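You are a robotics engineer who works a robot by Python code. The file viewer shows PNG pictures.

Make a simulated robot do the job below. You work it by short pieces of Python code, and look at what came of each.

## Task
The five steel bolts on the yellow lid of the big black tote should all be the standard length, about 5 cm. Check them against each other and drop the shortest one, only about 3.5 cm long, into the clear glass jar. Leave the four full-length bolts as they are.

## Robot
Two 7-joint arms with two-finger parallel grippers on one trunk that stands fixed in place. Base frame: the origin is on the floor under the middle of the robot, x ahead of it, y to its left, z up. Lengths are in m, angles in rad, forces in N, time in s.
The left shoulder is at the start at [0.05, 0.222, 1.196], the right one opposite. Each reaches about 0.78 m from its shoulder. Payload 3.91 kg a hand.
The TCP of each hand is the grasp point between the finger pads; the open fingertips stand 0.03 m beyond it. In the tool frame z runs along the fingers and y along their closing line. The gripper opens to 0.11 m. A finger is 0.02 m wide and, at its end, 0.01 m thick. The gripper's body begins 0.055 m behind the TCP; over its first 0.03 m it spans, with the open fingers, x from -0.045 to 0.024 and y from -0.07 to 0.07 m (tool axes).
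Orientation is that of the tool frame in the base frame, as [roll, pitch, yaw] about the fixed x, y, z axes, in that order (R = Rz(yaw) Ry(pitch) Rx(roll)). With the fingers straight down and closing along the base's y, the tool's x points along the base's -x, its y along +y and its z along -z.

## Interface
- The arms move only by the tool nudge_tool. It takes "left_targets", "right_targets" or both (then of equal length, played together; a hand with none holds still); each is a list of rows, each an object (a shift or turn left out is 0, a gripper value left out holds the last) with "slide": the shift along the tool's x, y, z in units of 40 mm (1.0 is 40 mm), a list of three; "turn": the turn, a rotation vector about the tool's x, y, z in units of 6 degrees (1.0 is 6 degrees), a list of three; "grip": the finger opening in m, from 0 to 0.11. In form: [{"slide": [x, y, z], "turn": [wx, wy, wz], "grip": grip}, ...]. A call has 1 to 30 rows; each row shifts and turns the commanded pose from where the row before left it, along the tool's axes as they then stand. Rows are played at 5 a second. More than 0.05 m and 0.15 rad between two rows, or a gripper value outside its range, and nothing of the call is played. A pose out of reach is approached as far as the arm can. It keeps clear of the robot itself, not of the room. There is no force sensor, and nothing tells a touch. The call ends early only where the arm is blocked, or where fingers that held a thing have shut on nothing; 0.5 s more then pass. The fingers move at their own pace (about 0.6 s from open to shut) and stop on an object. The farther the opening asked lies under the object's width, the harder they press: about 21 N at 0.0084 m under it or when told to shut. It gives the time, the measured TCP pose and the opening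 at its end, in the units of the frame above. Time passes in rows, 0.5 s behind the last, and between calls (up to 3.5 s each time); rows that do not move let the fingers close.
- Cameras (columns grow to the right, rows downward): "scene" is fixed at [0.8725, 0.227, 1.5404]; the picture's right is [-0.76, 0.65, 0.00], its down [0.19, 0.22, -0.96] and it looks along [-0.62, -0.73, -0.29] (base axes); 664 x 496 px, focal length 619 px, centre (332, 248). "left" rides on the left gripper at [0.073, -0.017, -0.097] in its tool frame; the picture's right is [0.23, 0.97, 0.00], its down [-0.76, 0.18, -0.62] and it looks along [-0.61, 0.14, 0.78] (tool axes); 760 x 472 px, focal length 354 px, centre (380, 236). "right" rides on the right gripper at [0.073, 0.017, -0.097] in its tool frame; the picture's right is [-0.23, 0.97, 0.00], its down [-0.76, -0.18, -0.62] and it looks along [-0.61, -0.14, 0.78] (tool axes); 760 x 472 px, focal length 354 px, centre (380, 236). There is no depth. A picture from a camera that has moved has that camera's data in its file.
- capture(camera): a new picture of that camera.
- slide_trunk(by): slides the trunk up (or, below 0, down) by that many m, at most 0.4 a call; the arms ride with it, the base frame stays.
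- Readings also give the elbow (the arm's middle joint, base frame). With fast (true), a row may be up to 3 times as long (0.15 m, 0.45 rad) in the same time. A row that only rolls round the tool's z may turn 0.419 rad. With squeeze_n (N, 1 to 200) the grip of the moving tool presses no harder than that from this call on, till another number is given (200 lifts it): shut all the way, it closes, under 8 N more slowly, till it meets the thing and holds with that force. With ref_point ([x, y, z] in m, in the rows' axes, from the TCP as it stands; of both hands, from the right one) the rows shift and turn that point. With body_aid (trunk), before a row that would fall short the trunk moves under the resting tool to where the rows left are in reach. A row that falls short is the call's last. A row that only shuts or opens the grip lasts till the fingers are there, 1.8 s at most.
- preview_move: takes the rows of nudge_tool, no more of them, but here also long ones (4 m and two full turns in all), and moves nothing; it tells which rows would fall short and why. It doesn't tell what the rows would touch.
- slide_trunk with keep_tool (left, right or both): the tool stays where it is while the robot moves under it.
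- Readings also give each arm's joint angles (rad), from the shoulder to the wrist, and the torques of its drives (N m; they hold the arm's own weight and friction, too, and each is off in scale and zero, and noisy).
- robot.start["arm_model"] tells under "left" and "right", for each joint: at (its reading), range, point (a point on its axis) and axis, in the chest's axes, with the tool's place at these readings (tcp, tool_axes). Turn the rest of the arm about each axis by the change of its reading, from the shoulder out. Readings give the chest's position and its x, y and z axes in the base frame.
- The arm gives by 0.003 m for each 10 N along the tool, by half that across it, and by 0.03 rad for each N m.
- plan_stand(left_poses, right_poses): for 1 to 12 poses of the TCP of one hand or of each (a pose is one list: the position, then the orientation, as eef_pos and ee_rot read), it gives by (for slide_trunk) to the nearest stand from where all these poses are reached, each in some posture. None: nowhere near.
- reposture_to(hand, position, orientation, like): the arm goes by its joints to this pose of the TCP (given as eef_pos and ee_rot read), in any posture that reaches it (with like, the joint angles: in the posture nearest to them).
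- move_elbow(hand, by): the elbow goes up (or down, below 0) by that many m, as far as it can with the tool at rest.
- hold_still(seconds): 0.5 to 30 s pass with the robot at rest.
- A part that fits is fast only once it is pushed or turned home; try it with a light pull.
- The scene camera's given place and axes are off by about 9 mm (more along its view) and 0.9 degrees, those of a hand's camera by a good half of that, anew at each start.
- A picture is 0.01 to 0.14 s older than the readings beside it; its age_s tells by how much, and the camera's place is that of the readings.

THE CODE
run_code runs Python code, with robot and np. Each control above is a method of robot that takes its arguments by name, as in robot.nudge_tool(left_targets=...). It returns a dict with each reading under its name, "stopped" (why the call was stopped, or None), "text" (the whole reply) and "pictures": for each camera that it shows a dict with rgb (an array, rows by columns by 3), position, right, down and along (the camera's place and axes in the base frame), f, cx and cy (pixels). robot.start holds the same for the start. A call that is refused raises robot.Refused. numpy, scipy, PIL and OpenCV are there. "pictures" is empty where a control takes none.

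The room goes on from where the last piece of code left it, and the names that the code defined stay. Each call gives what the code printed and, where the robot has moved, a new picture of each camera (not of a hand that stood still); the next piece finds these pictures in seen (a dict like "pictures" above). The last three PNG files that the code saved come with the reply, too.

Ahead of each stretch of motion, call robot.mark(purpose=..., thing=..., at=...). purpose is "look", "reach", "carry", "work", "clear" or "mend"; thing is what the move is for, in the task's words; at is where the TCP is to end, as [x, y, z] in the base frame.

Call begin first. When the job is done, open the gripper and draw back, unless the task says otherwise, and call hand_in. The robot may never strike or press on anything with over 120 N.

Request:
begin()

```text
The code runs in /workdir/runs/start0.
clock: 0.0
left_eef_pos: [0.3418, -0.0166, 1.3568]
left_ee_rot: [-3.139, 0.002, -3.14]
left_finger_gap: 0.11
left_joint angles: [2.379, 0.068, -1.449, 1.131, -0.852, 2.011, -1.857]
left_joint torques: [9.6, 4.2, 4.7, -2.64, 0.03, -0.14, -0.03]
left_elbow: [0.2551, 0.2223, 1.4159]
right_eef_pos: [0.1969, -0.2791, 1.3733]
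right_ee_rot: [3.14, 0.001, -3.141]
right_finger_gap: 0.11
right_joint angles: [0.396, 2.478, 0.436, 1.78, -0.4, 2.011, -2.616]
right_joint torques: [0.75, 4.02, 2.21, -4.78, 0.0, 0.04, -0.01]
right_elbow: [-0.028, -0.3983, 1.4236]
trunk travel left (down, up): [-0.438, 0.045]
chest position: [0.0005, -0.0006, 1.1954]
chest axes: [[1.0, 0.0004, 0.0], [-0.0004, 1.0, 0.0], [0.0, 0.0, 1.0]]
at 0 s; pictures: scene, right, left
```

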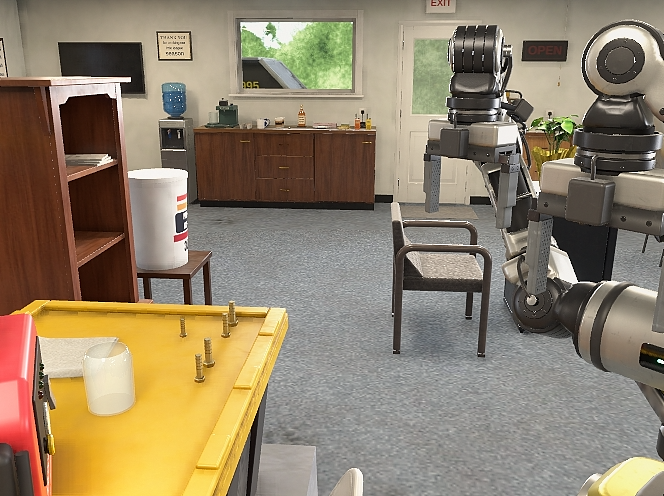

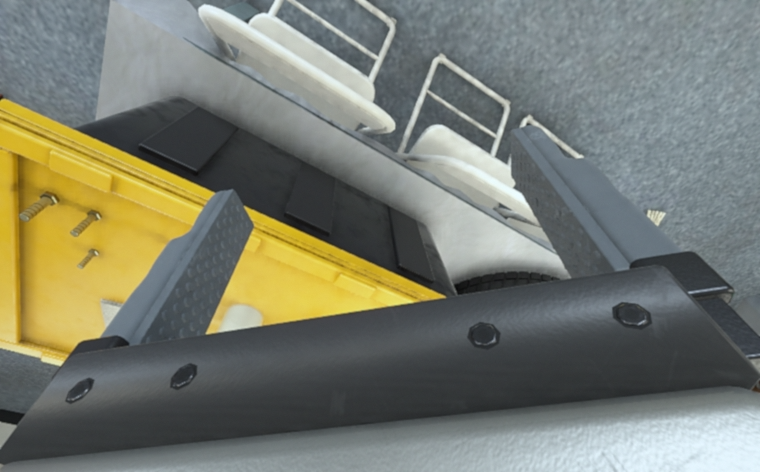

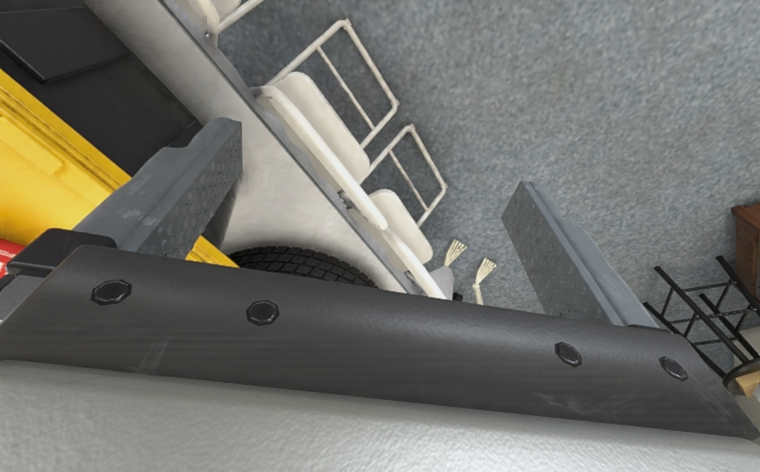

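```python
from PIL import Image
import cv2
S=robot.start
print(S.keys())
for k,p in S['pictures'].items():
    print(k,{a:(np.round(b,4).tolist() if a!='rgb' else b.shape) for a,b in p.items()})
def crop(p,box,s,name):
    im=Image.fromarray(p['rgb']).crop(box)
    im=im.resize((im.width*s,im.height*s),Image.BICUBIC); im.save(name)
crop(S['pictures']['scene'],(160,285,280,395),8,'a.png')
crop(S['pictures']['right'],(0,160,160,320),6,'b.png')
crop(S['pictures']['scene'],(0,280,332,496),3,'c.png')
print(S['arm_model'])
```

```text
dict_keys(['stopped', 'text', 'clock', 'left_eef_pos', 'left_ee_rot', 'left_finger_gap', 'left_joint angles', 'left_joint torques', 'left_elbow', 'right_eef_pos', 'right_ee_rot', 'right_finger_gap', 'right_joint angles', 'right_joint torques', 'right_elbow', 'trunk travel left (down, up)', 'chest position', 'chest axes', 'pictures', 'arm_model'])
scene {'position': [0.8725, 0.227, 1.5404], 'right': [-0.7613, 0.6484, 0.0], 'down': [0.1859, 0.2183, -0.958], 'along': [-0.6212, -0.7293, -0.2868], 'f': 618.9, 'cx': 332.0, 'cy': 248.0, 'age_s': 0.067, 'rgb': (496, 664, 3)}
right {'position': [0.1252, -0.263, 1.4696], 'right': [0.2271, 0.9739, -0.0001], 'down': [0.7604, -0.1773, 0.6247], 'along': [0.6084, -0.142, -0.7808], 'f': 353.9, 'cx': 380.0, 'cy': 236.0, 'age_s': 0.021, 'rgb': (472, 760, 3)}
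left {'position': [0.2687, -0.0351, 1.4545], 'right': [-0.2301, 0.9732, -0.0026], 'down': [0.7605, 0.1815, 0.6236], 'along': [0.6072, 0.1415, -0.7818], 'f': 353.9, 'cx': 380.0, 'cy': 236.0, 'age_s': 0.049, 'rgb': (472, 760, 3)}
{'left': {'at': [2.37836, 0.06807, -1.44932, 1.13115, -0.8512, 2.00992, -1.85651], 'range': [[-1.15192, 2.96706], [-0.40143, 2.56563], [-2.56563, 2.56563], [0.03491, 2.51327], [-2.86234, 2.86234], [-2.00713, 2.00713], [-3.00197, 3.00197]], 'point': [[0.05, 0.1578, 0.0], [0.05, 0.2222, 0.0], [0.1116, 0.2283, 0.0644], [0.2544, 0.2227, 0.2172], [0.2909, 0.1524, 0.2684], [0.3412, -0.0174, 0.352], [0.3412, -0.0175, 0.297]], 'axis': [[0.0, -1.0, 0.0], [-0.7226, 0.0, 0.6913], [-0.6897, -0.068, -0.7209], [0.7229, -0.1208, -0.6803], [-0.2566, 0.8672, -0.4268], [0.9589, 0.2837, -0.0001], [-0.0004, 0.0017, 1.0]], 'slides': [False, False, False, False, False, False, False], 'tcp': [0.3413, -0.0177, 0.162], 'tool_axes': [[-1.0, -0.002, -0.0004], [-0.002, 1.0, -0.0017], [0.0004, -0.0017, -1.0]]}, 'right': {'at': [0.39584, 2.47749, 0.43633, 1.78076, -0.40003, 2.00992, -2.61625], 'range': [[-1.15192, 2.96706], [-0.40143, 2.56563], [-2.56563, 2.56563], [0.03491, 2.51327], [-2.86234, 2.86234], [-2.00713, 2.00713], [-3.00197, 3.00197]], 'point': [[0.05, -0.1578, 0.0], [0.05, -0.2222, 0.0], [0.0229, -0.2773, 0.0649], [-0.0256, -0.399, 0.228], [0.0436, -0.3678, 0.2839], [0.197, -0.279, 0.3672], [0.197, -0.279, 0.3122]], 'axis': [[0.0, -1.0, 0.0], [-0.9227, 0.0, -0.3856], [-0.3036, -0.6163, 0.7266], [-0.6053, 0.7137, 0.3525], [0.7829, 0.4539, 0.4255], [-0.5015, 0.8651, 0.0], [0.0003, 0.0001, -1.0]], 'slides': [False, False, False, False, False, False, False], 'tcp': [0.197, -0.2789, 0.1772], 'tool_axes': [[-1.0, -0.0001, -0.0003], [-0.0001, 1.0, 0.0001], [0.0003, 0.0001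, -1.0]]}}
at 0 s; pictures: a.png, b.png, c.png
```

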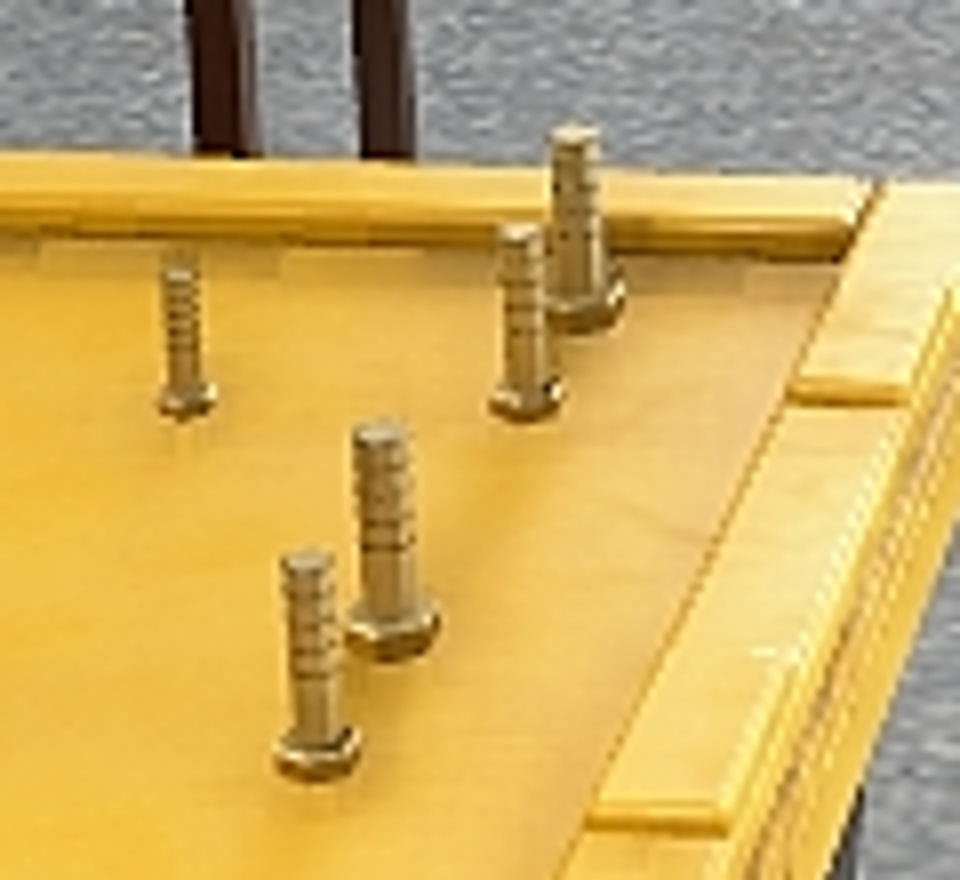

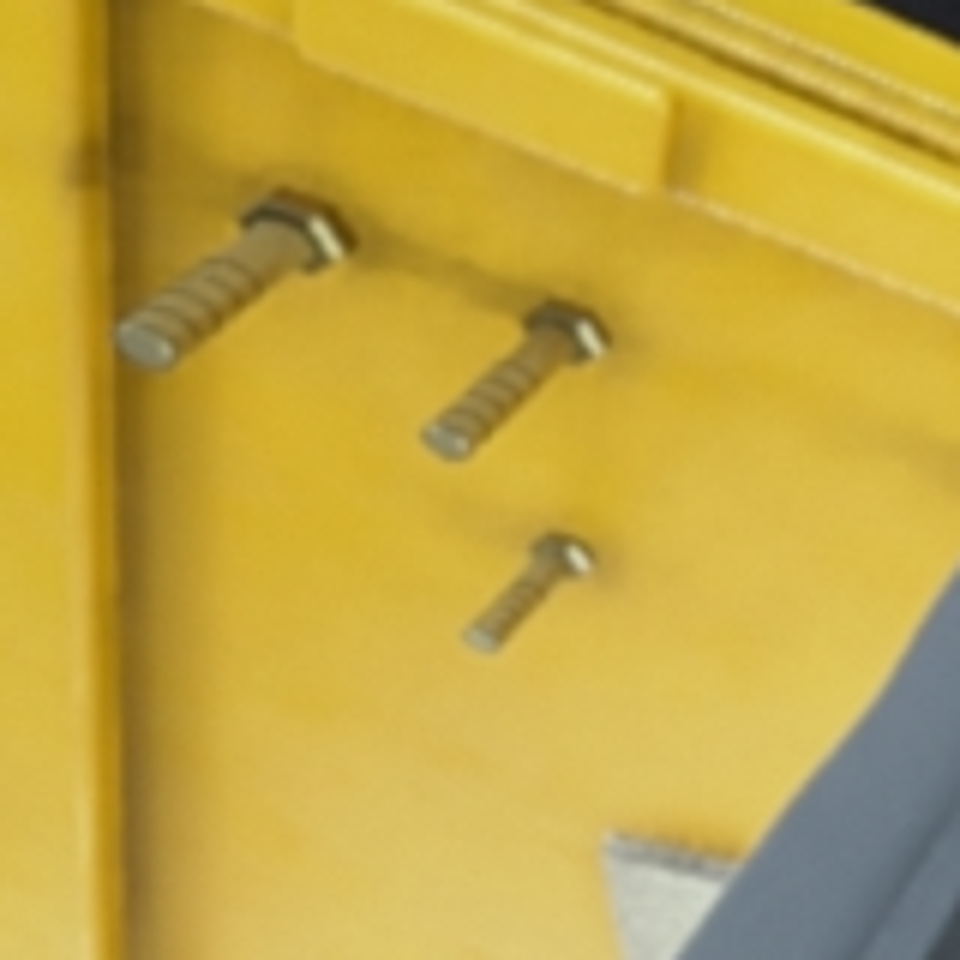

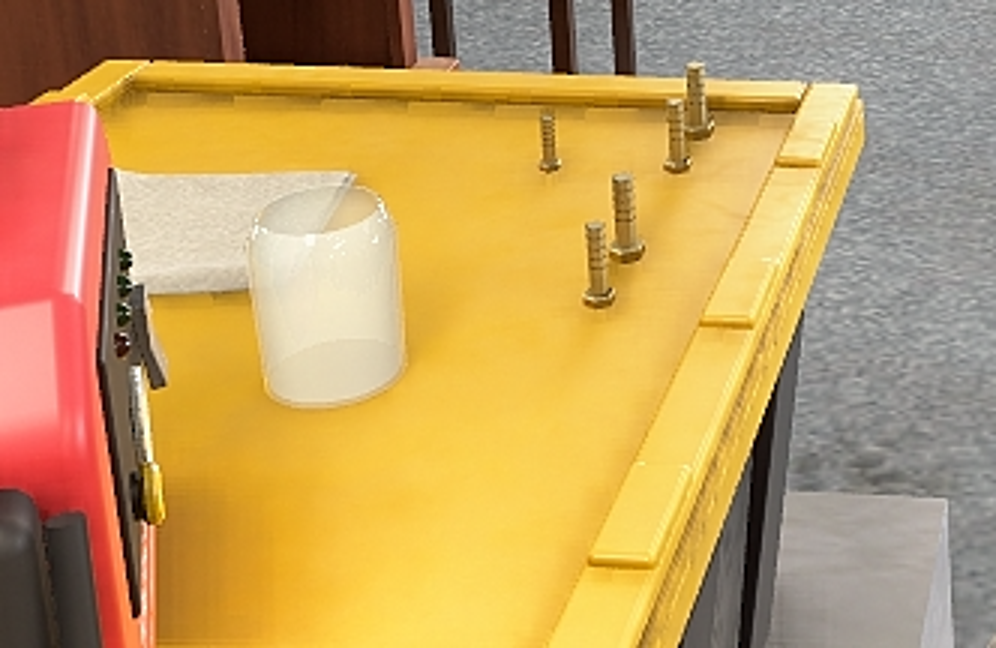

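```python
def ray(p,u,v):
    d=np.array(p['along'])+np.array(p['right'])*(u-p['cx'])/p['f']+np.array(p['down'])*(v-p['cy'])/p['f']
    return np.array(p['position']),d/np.linalg.norm(d)
def tri(rs):
    A=np.zeros((3,3));b=np.zeros(3)
    for o,d in rs:
        M=np.eye(3)-np.outer(d,d);A+=M;b+=M@o
    x=np.linalg.solve(A,b)
    return x,[float(np.linalg.norm(np.cross(x-o,d))) for o,d in rs]
def onz(p,u,v,z):
    o,d=ray(p,u,v);return o+d*(z-o[2])/d[2]
def proj(p,X):
    r=np.array(X)-np.array(p['position']);z=r@np.array(p['along'])
    return np.array([p['cx']+p['f']*(r@np.array(p['right']))/z,p['cy']+p['f']*(r@np.array(p['down']))/z])
np.set_printoptions(precision=4,suppress=True)
sc=S['pictures']['scene'];r0=S['pictures']['right']
sp={'A':((574,135),(585,308)),'B':((520,232),(527,400)),'C':((180,270),(187,402)),'D':((380,432),(393,634)),'E':((307,560),(318,757))}
sp={k:[np.array(q)/8+[160,285] for q in v] for k,v in sp.items()}
rp={'A':((146,345),(300,232)),'B':((447,441),(568,334)),'C':((482,638),(563,558))}
rp={k:[np.array(q)/6+[0,160] for q in v] for k,v in rp.items()}
for k in rp:
    for i in (0,1):
        print(k,i,tri([ray(sc,*sp[k][i]),ray(r0,*rp[k][i])]))
crop(r0,(180,270,300,350),8,'a.png')
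crop(sc,(60,325,160,425),9,'b.png')
```

```text
A 0 (array([ 0.282 , -0.7763,  1.0891]), [0.004060428862219104, 0.004060428862218902])
A 1 (array([ 0.282 , -0.7759,  1.0431]), [0.004493889394111957, 0.004493889394112003])
B 0 (array([ 0.3214, -0.7365,  1.0863]), [0.003715563564508773, 0.0037155635645090093])
B 1 (array([ 0.3221, -0.7366,  1.043 ]), [0.0038280173935820285, 0.003828017393581781])
C 0 (array([ 0.3831, -0.789 ,  1.0761]), [0.003224632721520564, 0.0032246327215207384])
C 1 (array([ 0.3842, -0.7896,  1.0429]), [0.004255392700887954, 0.004255392700887711])
at 0 s; pictures: a.png, b.png
```

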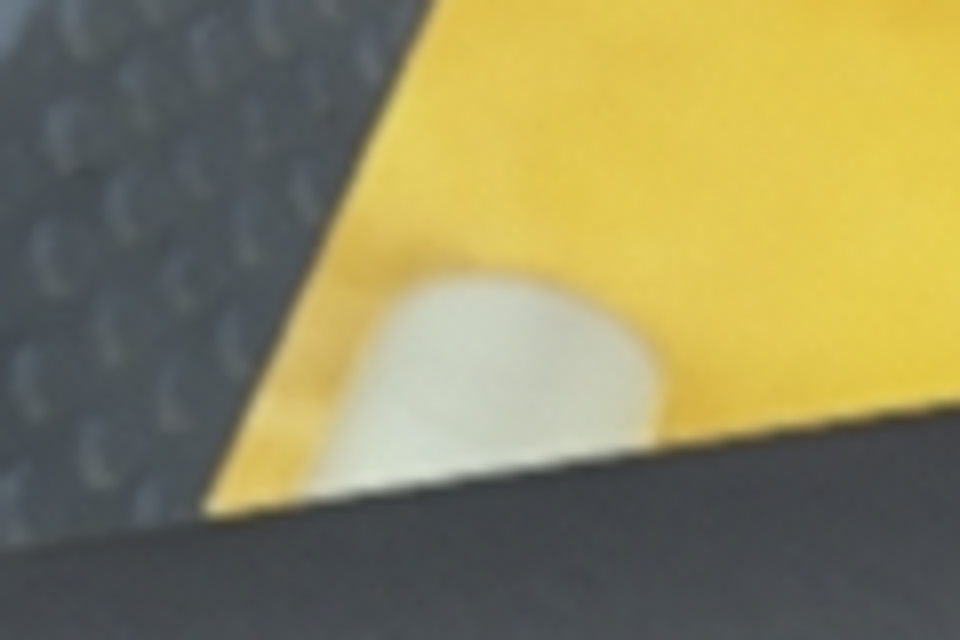

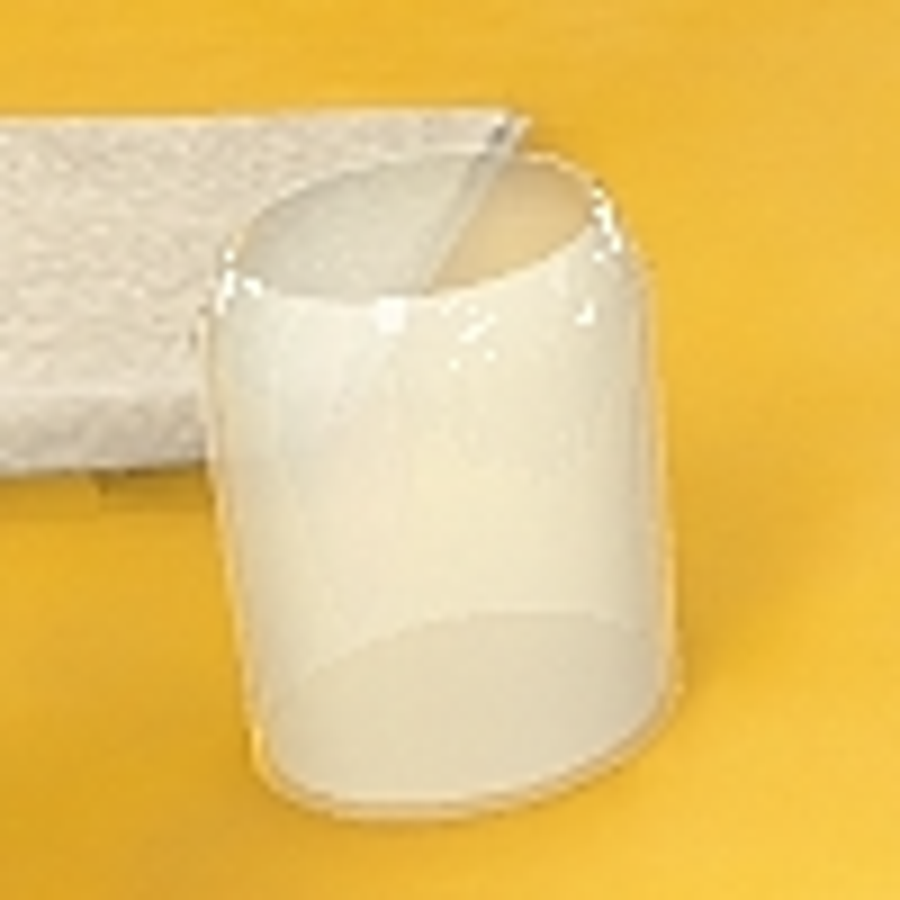

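```python
def height(p,uv,base):
    o,d=ray(p,*uv); t=((base[:2]-o[:2])@d[:2])/(d[:2]@d[:2]); return (o+t*d)
B={}
for k in sp:
    b=onz(sc,*sp[k][1],1.043);t=height(sc,sp[k][0],b);B[k]=b
    print(k,b,t,t[2]-1.040, proj(r0,b))
jb=onz(sc,60+468/9,325+712/9,1.040);print('jar base',jb, proj(r0,jb))
jt=height(sc,(60+418/9,325+226/9),jb);print(jt)
print(onz(sc,60+250/9,325+745/9,1.04),onz(sc,60+683/9,325+680/9,1.04))
print(onz(sc,60+235/9,325+265/9,jt[2]),onz(sc,60+600/9,325+195/9,jt[2]))
for uv in [(287,309),(36,301),(190,490),(117,338),(40,377),(82,376),(52,480)]:
    print(uv,onz(sc,*uv,1.05))
from scipy.spatial.transform import Rotation as Rot
for yaw in (180,150,120,90,60,0,-90,-120):
    try:
        r=robot.plan_stand(right_poses=[[0.384,-0.789,1.085,np.pi,0,np.radians(yaw)],[0.384,-0.789,1.2,np.pi,0,np.radians(yaw)],[jb[0],jb[1],1.2,np.pi,0,np.radians(yaw)]])
        print(yaw,r['text'])
    except Exception as e: print(e)
```

```text
A [ 0.2849 -0.7665  1.043 ] [ 0.2854 -0.7668  1.0892] 0.04918399114425154 [ 59.7412 196.6252]
B [ 0.3243 -0.7287  1.043 ] [ 0.3239 -0.7285  1.0861] 0.04614232282778996 [102.3158 213.865 ]
C [ 0.3865 -0.7802  1.043 ] [ 0.3859 -0.7799  1.0769] 0.03690324574133119 [101.9447 250.963 ]
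D [ 0.4088 -0.6437  1.043 ] [ 0.4088 -0.6437  1.0905] 0.05047900713165743 [186.313  246.5204]
E [ 0.4477 -0.6059  1.043 ] [ 0.4472 -0.6057  1.0874] 0.047355731169487436 [220.3773 260.1856]
jar base [ 0.5849 -0.6297  1.04  ] [245.9677 313.5601]
[ 0.5841 -0.6294  1.1306]
[ 0.6169 -0.6432  1.04  ] [ 0.5528 -0.616   1.04  ]
[ 0.6122 -0.6346  1.1306] [ 0.5564 -0.6212  1.1306]
(287, 309) [ 0.1682 -0.7441  1.05  ]
(36, 301) [ 0.5518 -1.1301  1.05  ]
(190, 490) [ 0.5953 -0.3608  1.05  ]
(117, 338) [ 0.4931 -0.835   1.05  ]
(40, 377) [ 0.6474 -0.7707  1.05  ]
(82, 376) [ 0.5942 -0.7297  1.05  ]
(52, 480) [ 0.7153 -0.4873  1.05  ]
180 by: None
150 by: None
120 by: None
90 by: None
60 by: None
0 by: None
-90 by: None
-120 by: None
at 0 s; pictures: scene
```

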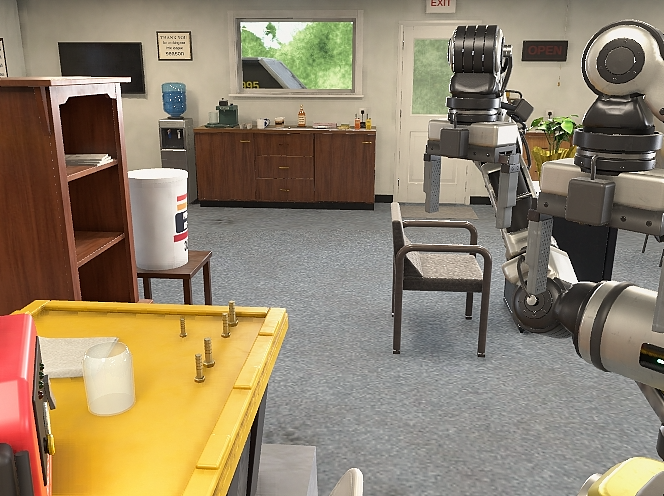

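```python
crop(sc,(400,10,664,330),4,'a.png')
def Rtool(az,tilt):
    a=np.radians(az);t=np.radians(tilt)
    r=np.array([np.cos(a),np.sin(a),0]);u=np.array([0,0,1.])
    z=np.sin(t)*r-np.cos(t)*u; x=np.cos(t)*r+np.sin(t)*u
    return np.column_stack([x,np.cross(z,x),z])
def pose(p,R): return list(map(float,p))+list(map(float,Rot.from_matrix(R).as_euler('xyz')))
C=np.array([0.384,-0.789,1.062]);J=np.array([0.583,-0.637,1.135])
for az in (-60,-75):
  for tilt in (22,26,30,35):
    R=Rtool(az,tilt);p=C-0.018*R[:,2]
    print(az,tilt,robot.plan_stand(right_poses=[pose(p,R)])['text'],robot.plan_stand(right_poses=[pose(p,R),pose(p-0.08*R[:,2],R)])['text'])
for az in (-38,-50):
  for tilt in (26,30,35,40):
    R=Rtool(az,tilt);p=J-0.018*R[:,2]
    print('jar',az,tilt,robot.plan_stand(right_poses=[pose(p,R)])['text'],robot.plan_stand(right_poses=[pose(p+[0,0,0.045],R)])['text'])
```

```text
-60 22 by: None by: None
-60 26 by: None by: None
-60 30 by: 0.0 by: 0.0
-60 35 by: 0.0 by: 0.0
-75 22 by: None by: None
-75 26 by: None by: None
-75 30 by: None by: None
-75 35 by: 0.0 by: 0.0
jar -38 26 by: None by: None
jar -38 30 by: None by: None
jar -38 35 by: None by: None
jar -38 40 by: 0.0 by: None
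jar -50 26 by: None by: None
jar -50 30 by: None by: None
jar -50 35 by: None by: None
jar -50 40 by: 0.0 by: None
at 0 s; pictures: scene, a.png
```

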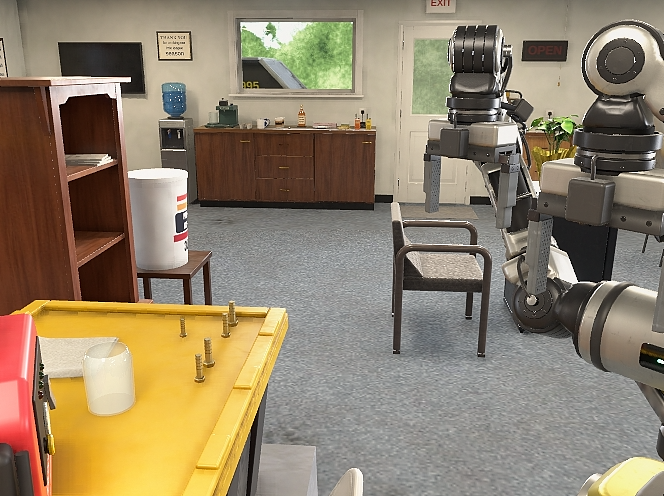

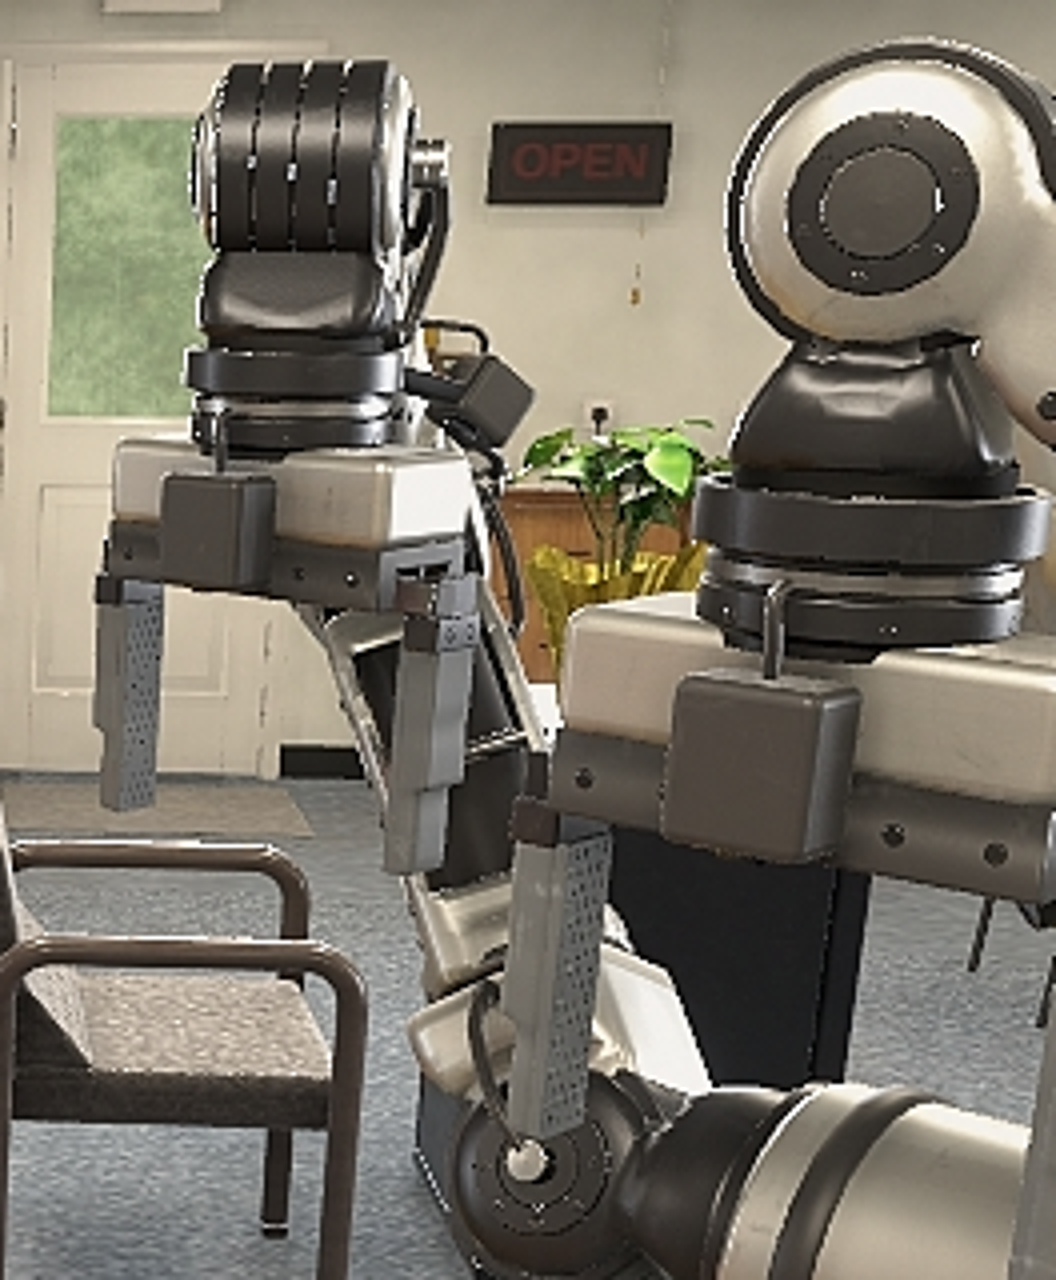

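```python
def rows_from(p0,R0,poses,grips=None):
    rows=[];p=np.array(p0);R=R0
    for i,(q,Q) in enumerate(poses):
        r={'slide':(R.T@(q-p)/0.04).tolist(),'turn':(Rot.from_matrix(R.T@Q).as_rotvec()/np.radians(6)).tolist()}
        if grips is not None and grips[i] is not None: r['grip']=float(grips[i])
        rows.append(r);p=q;R=Q
    return rows
def stats(rows): return max(np.linalg.norm(r['slide'])*0.04 for r in rows),max(np.linalg.norm(r['turn'])*np.radians(6) for r in rows)
p0=np.array(S['right_eef_pos']);R0=Rot.from_euler('xyz',S['right_ee_rot']).as_matrix()
print(R0,Rtool(180,0))
pre=np.array([0.352,-0.735,1.150])
print(robot.plan_stand(right_poses=[pose(pre,Rtool(-60,36))])['text'])
N=30;poses=[];gr=[]
w=np.ones(N);w[0]=0.7;w[-1]=0.6;ss=np.cumsum(w)/w.sum()
for s in ss:
    e=s*s*(3-2*s)
    p=p0+(pre-p0)*e
    p[0]+=0.07*np.sin(np.pi*e)
    p[2]=p0[2]+(pre[2]-p0[2])*e**1.4
    poses.append((p,Rtool(180-240*s,0) if False else Rot.from_rotvec(-np.radians(36)*e**1.5*np.array([np.sin(np.radians(60)),np.cos(np.radians(60)),0])).as_matrix()@Rtool(180-240*s,0)))
    gr.append(None)
gr[20]=0.04
print(poses[-1][1]-Rtool(-60,36))
rows1=rows_from(p0,R0,poses,gr);print(stats(rows1))
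print(robot.preview_move(right_targets=rows1)['text'])
```

```text
[[-1.     -0.0006  0.001 ]
 [-0.0006  1.      0.0016]
 [-0.001   0.0016 -1.    ]] [[-1.  0. -0.]
 [ 0.  1.  0.]
 [ 0.  0. -1.]]
by: 0.0
[[-0.  0. -0.]
 [ 0.  0.  0.]
 [ 0.  0.  0.]]
(np.float64(0.027732221627047866), np.float64(0.1477596468058048))
every row is in reach
at 0 s; pictures: scene
```

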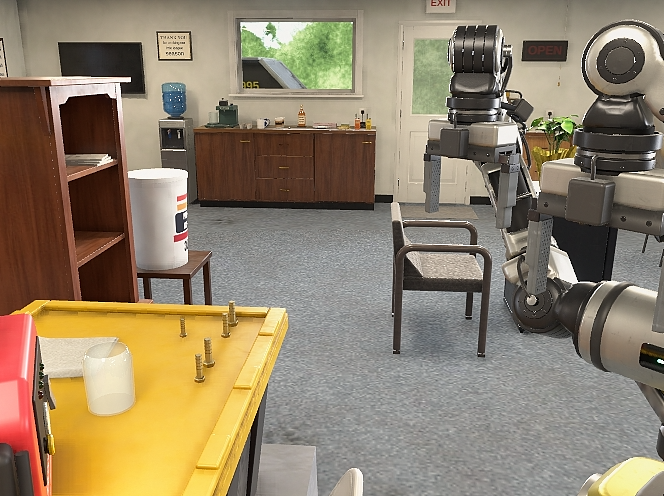

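```python
Rg=Rtool(-60,35);Rj=Rtool(-42,46)
full=poses[2::3]+[(C-0.018*Rg[:,2],Rg),(C-0.018*Rg[:,2]+[0,0,0.06],Rtool(-60,38)),(np.array([0.5,-0.70,1.185]),Rtool(-50,45)),(J-0.018*Rj[:,2]+[0,0,0.04],Rj),(J-0.018*Rj[:,2],Rtool(-42,42))]
t=robot.preview_move(right_targets=rows_from(p0,R0,full))['text'];print(t)
robot.mark(purpose='reach',thing='the shortest bolt',at=pre.tolist())
r=robot.nudge_tool(right_targets=rows1);print(r['text'])
cmd=poses[-1]
```

```text
every row is in reach
clock: 6.4
left_eef_pos: [0.3418, -0.0165, 1.3568]
left_ee_rot: [-3.139, 0.002, -3.14]
left_finger_gap: 0.11
left_joint angles: [2.379, 0.068, -1.449, 1.129, -0.852, 2.011, -1.857]
left_joint torques: [9.27, 3.77, 4.84, -3.05, -0.01, -0.09, 0.02]
left_elbow: [0.2554, 0.2224, 1.4133]
right_eef_pos: [0.3524, -0.7356, 1.1489]
right_ee_rot: [3.138, -0.629, -1.045]
right_finger_gap: 0.04
right_joint angles: [0.04, 2.143, -0.52, 1.265, -1.265, 0.838, 0.686]
right_joint torques: [5.03, 13.13, 4.36, -3.87, -0.32, -0.48, 0.0]
right_elbow: [0.0601, -0.4775, 1.3491]
right joints allow a turn about the tool's z of: [2.967, -3.665]
trunk travel left (down, up): [-0.438, 0.045]
chest position: [0.0005, -0.0005, 1.195]
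chest axes: [[1.0, 0.0, 0.0], [0.0, 1.0, -0.0001], [0.0, 0.0001, 1.0]]
at 6 s; pictures: scene, right
```

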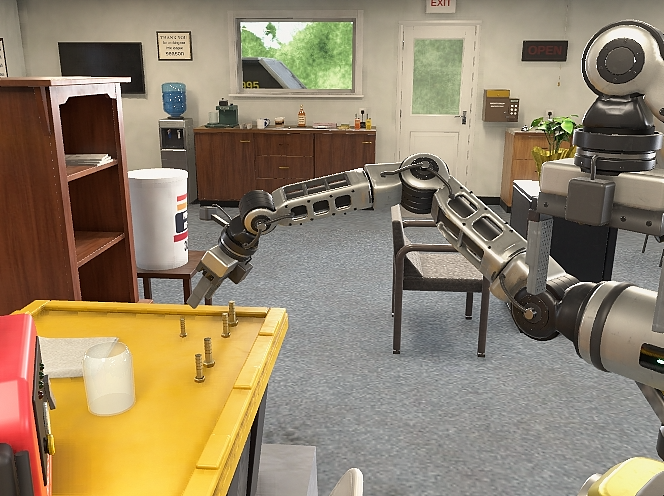

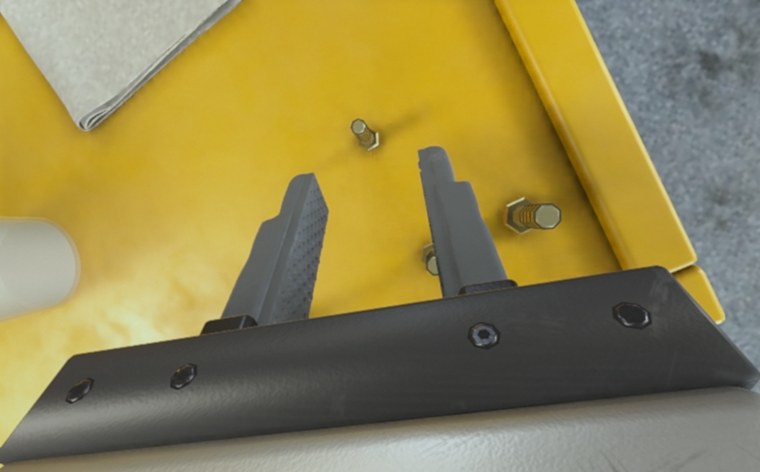

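```python
r1=seen['right'];s1=seen['scene'];rd1=r
crop(r1,(280,100,480,240),6,'a.png')
crop(r1,(410,180,580,290),7,'b.png')
crop(s1,(160,230,280,350),8,'c.png')
p1=np.array(r['right_eef_pos']);R1=Rot.from_euler('xyz',r['right_ee_rot']).as_matrix()
for x in (0.01,-0.01):
    for y in (-0.02,0.02):
        X=p1+R1@[x,y,0.03];print(x,y,(proj(r1,X)-[280,100])*6,(proj(s1,X)-[160,230])*8)
```

```text
0.01 -0.02 [295.1859 459.9226] [243.5408 532.1197]
0.01 0.02 [880.5611 335.6028] [335.2441 473.904 ]
-0.01 -0.02 [380.7775 695.0438] [308.5019 588.8344]
-0.01 0.02 [922.2582 589.5487] [398.3378 528.7769]
at 6 s; pictures: a.png, b.png, c.png
```

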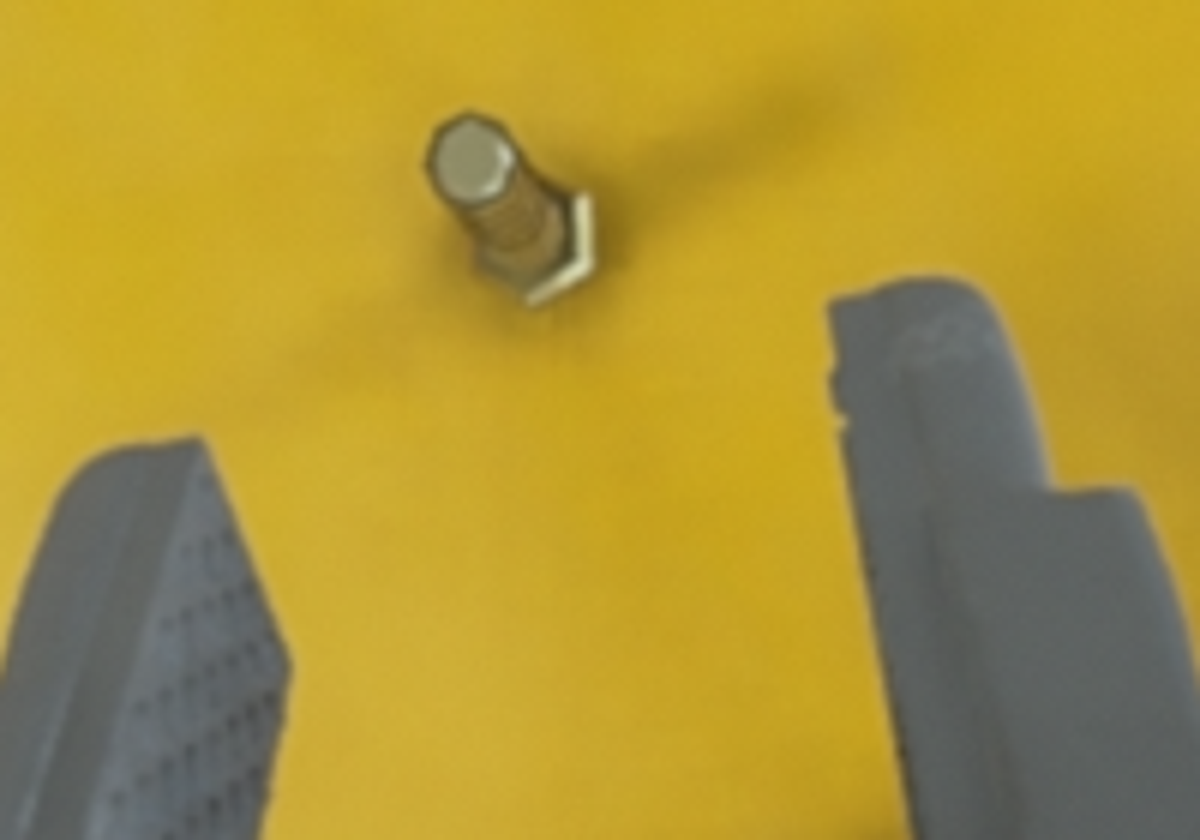

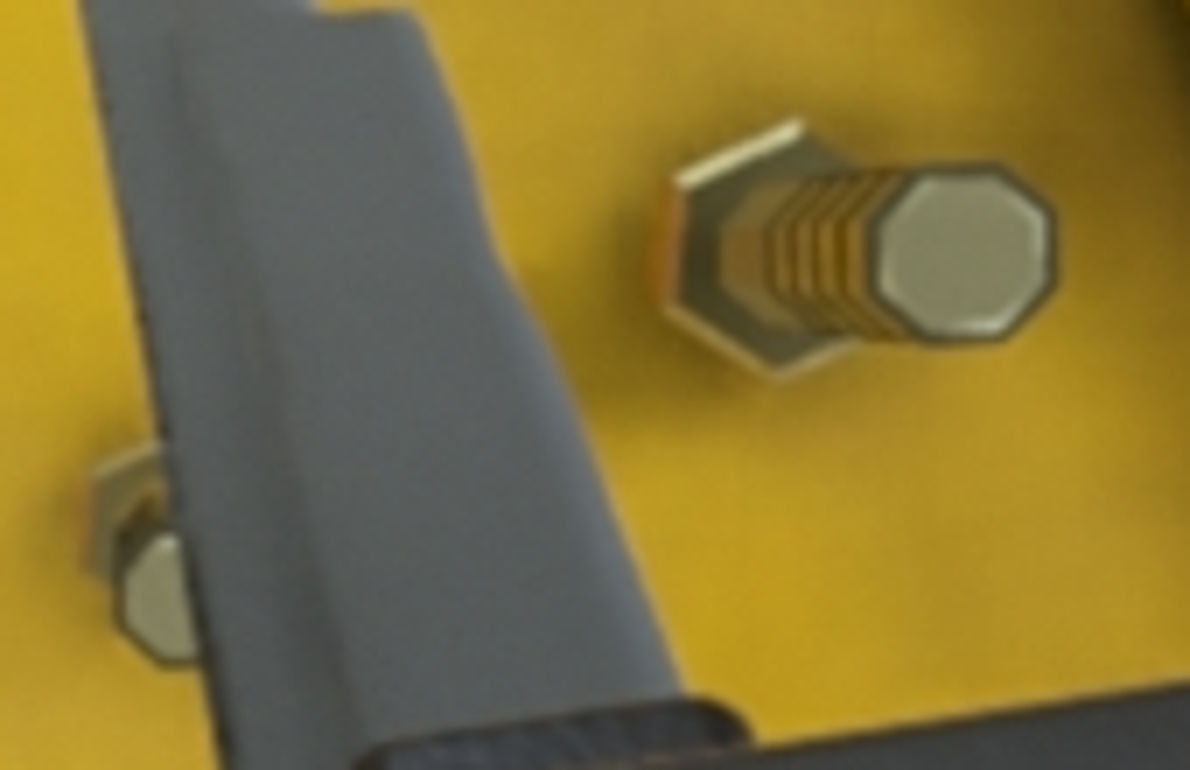

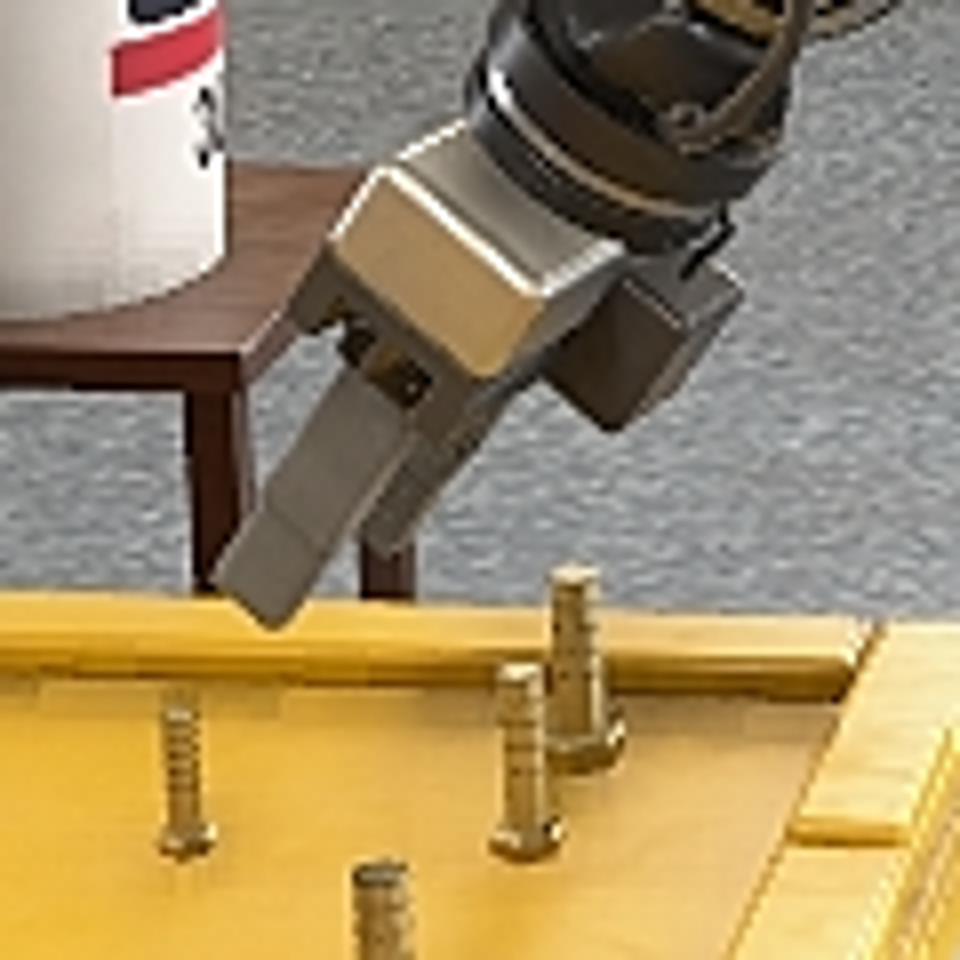

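```python
a=Image.fromarray(r0['rgb']).crop((190,170,270,250)).resize((640,640),Image.BICUBIC)
b=Image.fromarray(r0['rgb']).crop((490,110,570,190)).resize((640,640),Image.BICUBIC)
im=Image.new('RGB',(1280,640));im.paste(a,(0,0));im.paste(b,(640,0));im.save('a.png')
crop(sc,(415,190,565,310),8,'b.png')
crop(r1,(0,90,160,340),4,'c.png')
```

```text
at 6 s; pictures: a.png, b.png, c.png
```

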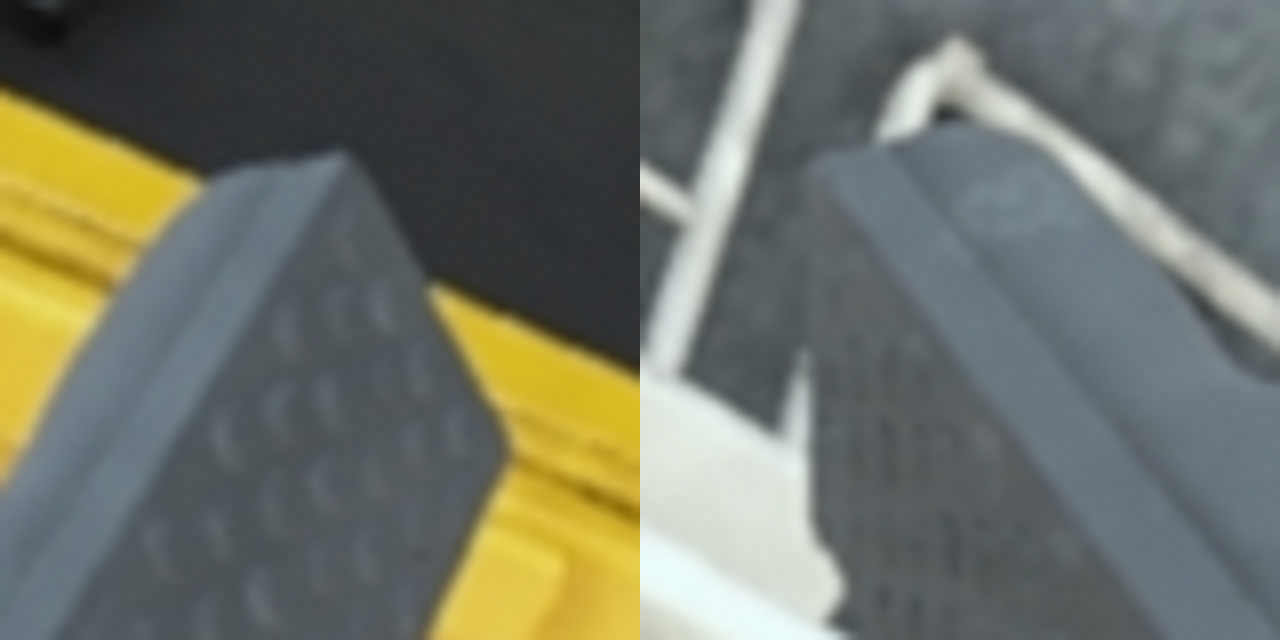

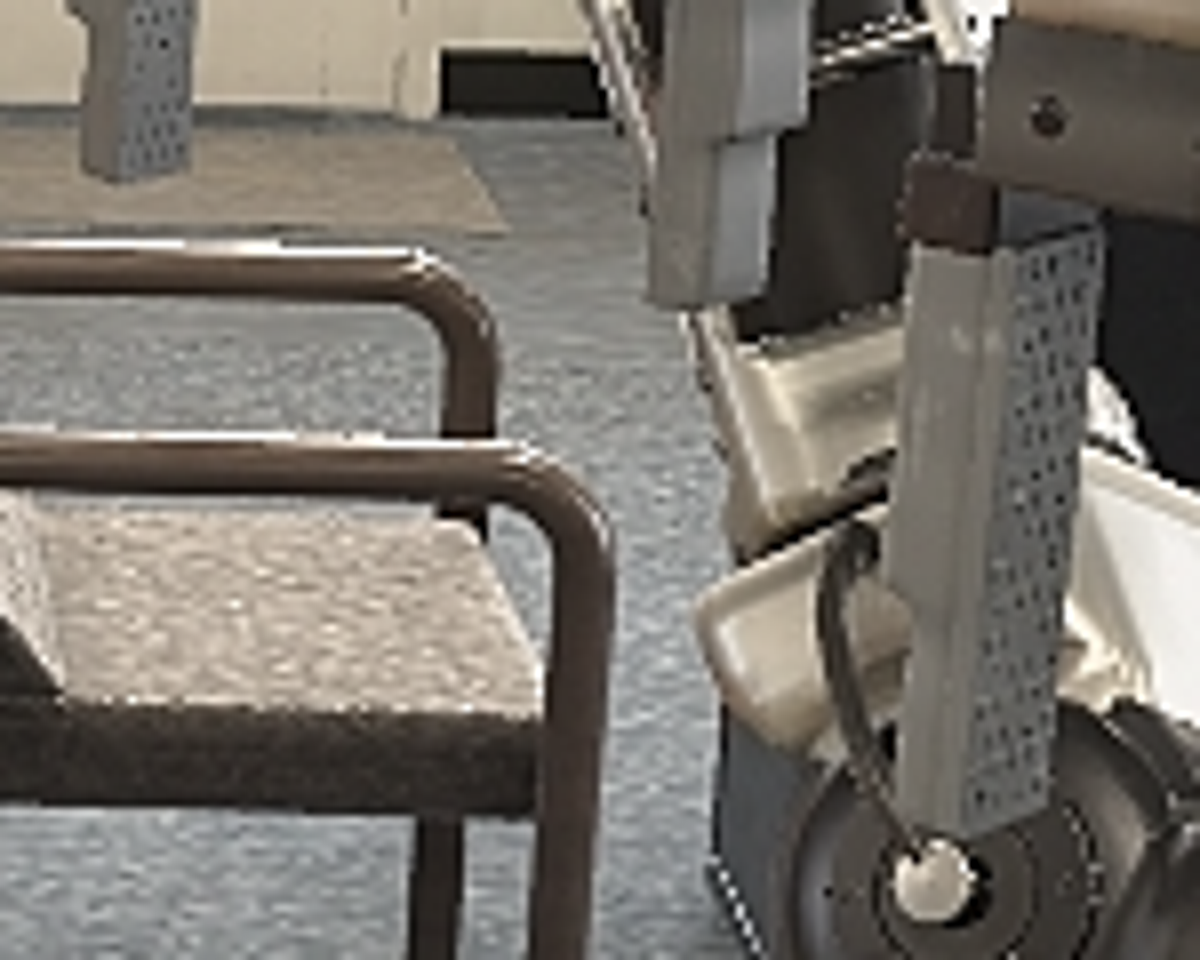

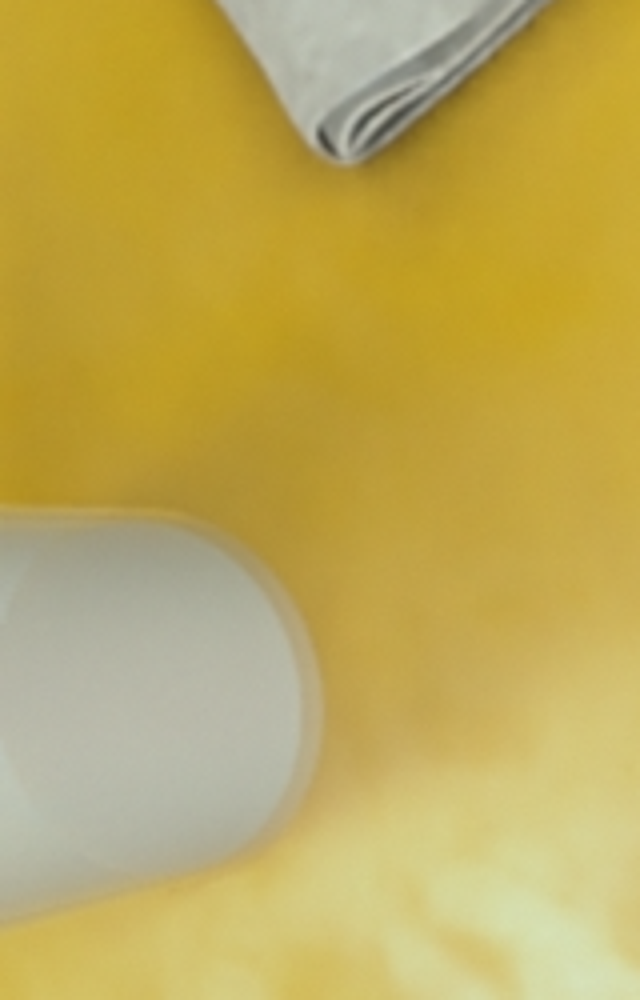

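```python
from scipy.optimize import least_squares
def adj(p,e):
    M=np.column_stack([p['right'],p['down'],p['along']]);q=dict(p)
    q['position']=np.array(p['position'])+M@e[:3];M=M@Rot.from_rotvec(e[3:]).as_matrix()
    q['right'],q['down'],q['along']=M.T;return q
pl=np.array(S['left_eef_pos']);Rl=Rot.from_euler('xyz',S['left_ee_rot']).as_matrix()
A_=np.array
obs=[] # cam,kind,bolt,top/head,uv,sigma
for k in sp:
    for i in (0,1): obs.append((sc,'s',k,i,sp[k][i],0.6))
for k in rp:
    for i in (0,1): obs.append((r0,'h',k,i,rp[k][i],1.0))
obs+=[(r1,'h','C',0,A_([470,160])/6+[280,100],1),(r1,'h','C',1,A_([533,235])/6+[280,100],1),
(r1,'h','A',0,A_([963,253])/7+[410,180],1),(r1,'h','A',1,A_([782,250])/7+[410,180],1),
(r1,'h','B',0,A_([180,595])/7+[410,180],1.5),(r1,'h','B',1,A_([160,528])/7+[410,180],2)]
fobs=[(r1,'h',p1,R1,1,-0.02,A_([200,437])/6+[280,100],1),(r1,'h',p1,R1,-1,-0.02,A_([291,662])/6+[280,100],1),(r1,'h',p1,R1,1,0.02,A_([828,303])/6+[280,100],1),
(r0,'h',p0,R0,1,-0.055,A_([345,150])/8+[190,170],1),(r0,'h',p0,R0,-1,-0.055,A_([512,445])/8+[190,170],1),(r0,'h',p0,R0,1,0.055,A_([810-640,160])/8+[490,110],1),
(sc,'s',p0,R0,-1,-0.055,A_([118,184])/8+[415,190],1),(sc,'s',p0,R0,1,-0.055,A_([190,170])/8+[415,190],1),(sc,'s',p0,R0,-1,0.055,A_([647,300])/8+[415,190],1),
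(sc,'s',pl,Rl,-1,-0.055,A_([962,842])/8+[415,190],1),(sc,'s',pl,Rl,1,-0.055,A_([1048,808])/8+[415,190],1),
(s1,'s',p1,R1,-1,0.02,A_([387,557])/8+[160,230],1),(s1,'s',p1,R1,-1,-0.03,A_([272,632])/8+[160,230],1),(s1,'s',p1,R1,1,-0.03,A_([213,583])/8+[160,230],1)]
keys='ABCDE'
def res(x):
    es,eh,zh,fg=x[:6],x[6:12],x[12],x[13:16];b=x[16:].reshape(5,3);o=[]
    for cam,kd,k,i,uv,sg in obs:
        q=b[keys.index(k)];X=[q[0],q[1],q[2] if i==0 else zh+(-0.001 if k=='C' else 0)]
        o+=list((proj(adj(cam,es if kd=='s' else eh),X)-uv)/sg)
    for cam,kd,p,R,sx,y,uv,sg in fobs:
        X=p+R@[sx*(0.01+fg[0]),y+np.sign(y)*fg[1],0.03+fg[2]]
        o+=list((proj(adj(cam,es if kd=='s' else eh),X)-uv)/sg)
    o+=list(es[:3]/0.008)+list(es[3:]/0.012)+list(eh[:3]/0.004)+list(eh[3:]/0.007)+list(fg/0.001)
    return np.array(o)
x0=np.r_[np.zeros(12),1.043,np.zeros(3),np.array([[B[k][0],B[k][1],1.09] for k in keys]).ravel()]
f=least_squares(res,x0,x_scale=0.01);x=f.x
print(x[:6],x[6:12],x[12],x[13:16]);print(x[16:].reshape(5,3));print(np.round(f.fun,1))
print(np.sqrt(np.diag(np.linalg.inv(f.jac.T@f.jac)))[12:])
sa=adj(sc,x[:6]);zl=x[12]-0.0035
jb=onz(sa,60+468/9,325+712/9,zl);jt=height(sa,(60+418/9,325+226/9),jb);print(jb,jt)
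h1=adj(r1,x[6:12])
for uv in [(322,700),(290,590),(220,525),(300,800),(250,860)]:
    q=onz(h1,uv[0]/4,90+uv[1]/4,zl);print(q,np.linalg.norm(q-jb))
print('dia',np.linalg.norm(onz(h1,280+425/6,100+160/6,x[24])-onz(h1,280+517/6,100+160/6,x[24])))
```

```text
[ 0.0006  0.0024 -0.0062  0.0101  0.0018 -0.0034] [ 0.0045  0.001  -0.     -0.0021  0.0023  0.0014] 1.0531543508807606 [-0.0004  0.0013  0.0001]
[[ 0.2828 -0.7645  1.0988]
 [ 0.3227 -0.7251  1.0959]
 [ 0.3843 -0.7789  1.0849]
 [ 0.4091 -0.6376  1.1003]
 [ 0.4482 -0.5988  1.0971]]
[ 0.6 -0.1 -0.2 -0.4  0.  -0.1  0.2 -0.3 -0.5  0.5 -0.2 -0.5  0.2 -0.
 -0.2  0.  -0.1  0.   0.1 -0.  -0.3 -0.3 -0.2 -0.7  0.5  0.5  0.2 -0.1
 -0.1  0.8  0.1 -0.3  0.4 -0.2 -0.1  0.6 -0.1 -0.3 -0.6  0.2  0.1 -0.1
  0.5 -0.1  1.3  2.1  0.9  2.2 -0.3  2.2 -0.7 -1.4 -0.9 -2.1 -0.2 -2.7
  0.1 -0.2 -0.1 -0.3  0.2 -0.   0.   0.2 -0.1  0.1  0.5  0.5 -0.   0.9
 -0.4  0.2  0.1  0.3 -0.8  0.8  0.2 -0.3  1.1  0.2 -0.  -0.3  0.3  0.2
 -0.4  1.3  0.1]
[0.0015 0.0002 0.0003 0.0009 0.0006 0.0008 0.0016 0.0006 0.0008 0.0016
 0.0006 0.0007 0.0016 0.0016 0.0026 0.0021 0.0016 0.0026 0.002 ]
[ 0.5852 -0.6214  1.0497] [ 0.585  -0.6214  1.1394]
[ 0.5544 -0.6328  1.0497] 0.03285130518935159
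[ 0.566  -0.6496  1.0497] 0.034112296007222424
[ 0.5826 -0.656   1.0497] 0.03468682610994596
[ 0.5536 -0.6139  1.0497] 0.03252374652879408
[ 0.5602 -0.5997  1.0497] 0.03319380507186105
dia 0.008207571011824516
at 6 s; pictures: none, as the robot has not moved
```

```python
C=np.array([0.3843,-0.7789,1.075]);Rg=Rtool(-60,33);pg=C-0.018*Rg[:,2]
N=9;poses=[]
for s in np.arange(1,N+1)/N:
    e=s*s*(3-2*s);eh=1-(1-e)**1.4
    p=cmd[0]+(pg-cmd[0])*A_([eh,eh,e])
    poses.append((p,Rtool(-60,36-3*e)))
rows=rows_from(*cmd,poses);t=robot.preview_move(right_targets=rows)['text'];print(stats(rows),t,pg)
if 'every row is in reach' in t:
    robot.mark(purpose='reach',thing='the shortest bolt',at=pg.tolist())
    r=robot.nudge_tool(right_targets=rows);print(r['text']);cmd=poses[-1]
```

```text
(np.float64(0.012684262336608685), np.float64(0.008690734135444914)) every row is in reach [ 0.3794 -0.7704  1.0901]
clock: 8.6
left_eef_pos: [0.3418, -0.0165, 1.3569]
left_ee_rot: [-3.139, 0.002, -3.14]
left_finger_gap: 0.11
left_joint angles: [2.379, 0.068, -1.449, 1.129, -0.852, 2.011, -1.857]
left_joint torques: [9.37, 3.81, 4.71, -2.7, 0.04, -0.09, -0.01]
left_elbow: [0.2554, 0.2224, 1.4133]
right_eef_pos: [0.3794, -0.7703, 1.0906]
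right_ee_rot: [-3.14, -0.58, -1.049]
right_finger_gap: 0.04
right_joint angles: [-0.363, 1.979, -0.19, 0.96, -1.208, 0.841, 0.543]
right_joint torques: [5.8, 12.67, 3.99, -4.18, -0.21, -0.52, -0.03]
right_elbow: [0.1119, -0.4972, 1.2958]
right joints allow a turn about the tool's z of: [3.316, -3.491]
trunk travel left (down, up): [-0.438, 0.045]
chest position: [0.0005, -0.0006, 1.195]
chest axes: [[1.0, 0.0, 0.0], [0.0, 1.0, 0.0], [0.0, 0.0, 1.0]]
at 9 s; pictures: scene, right
```

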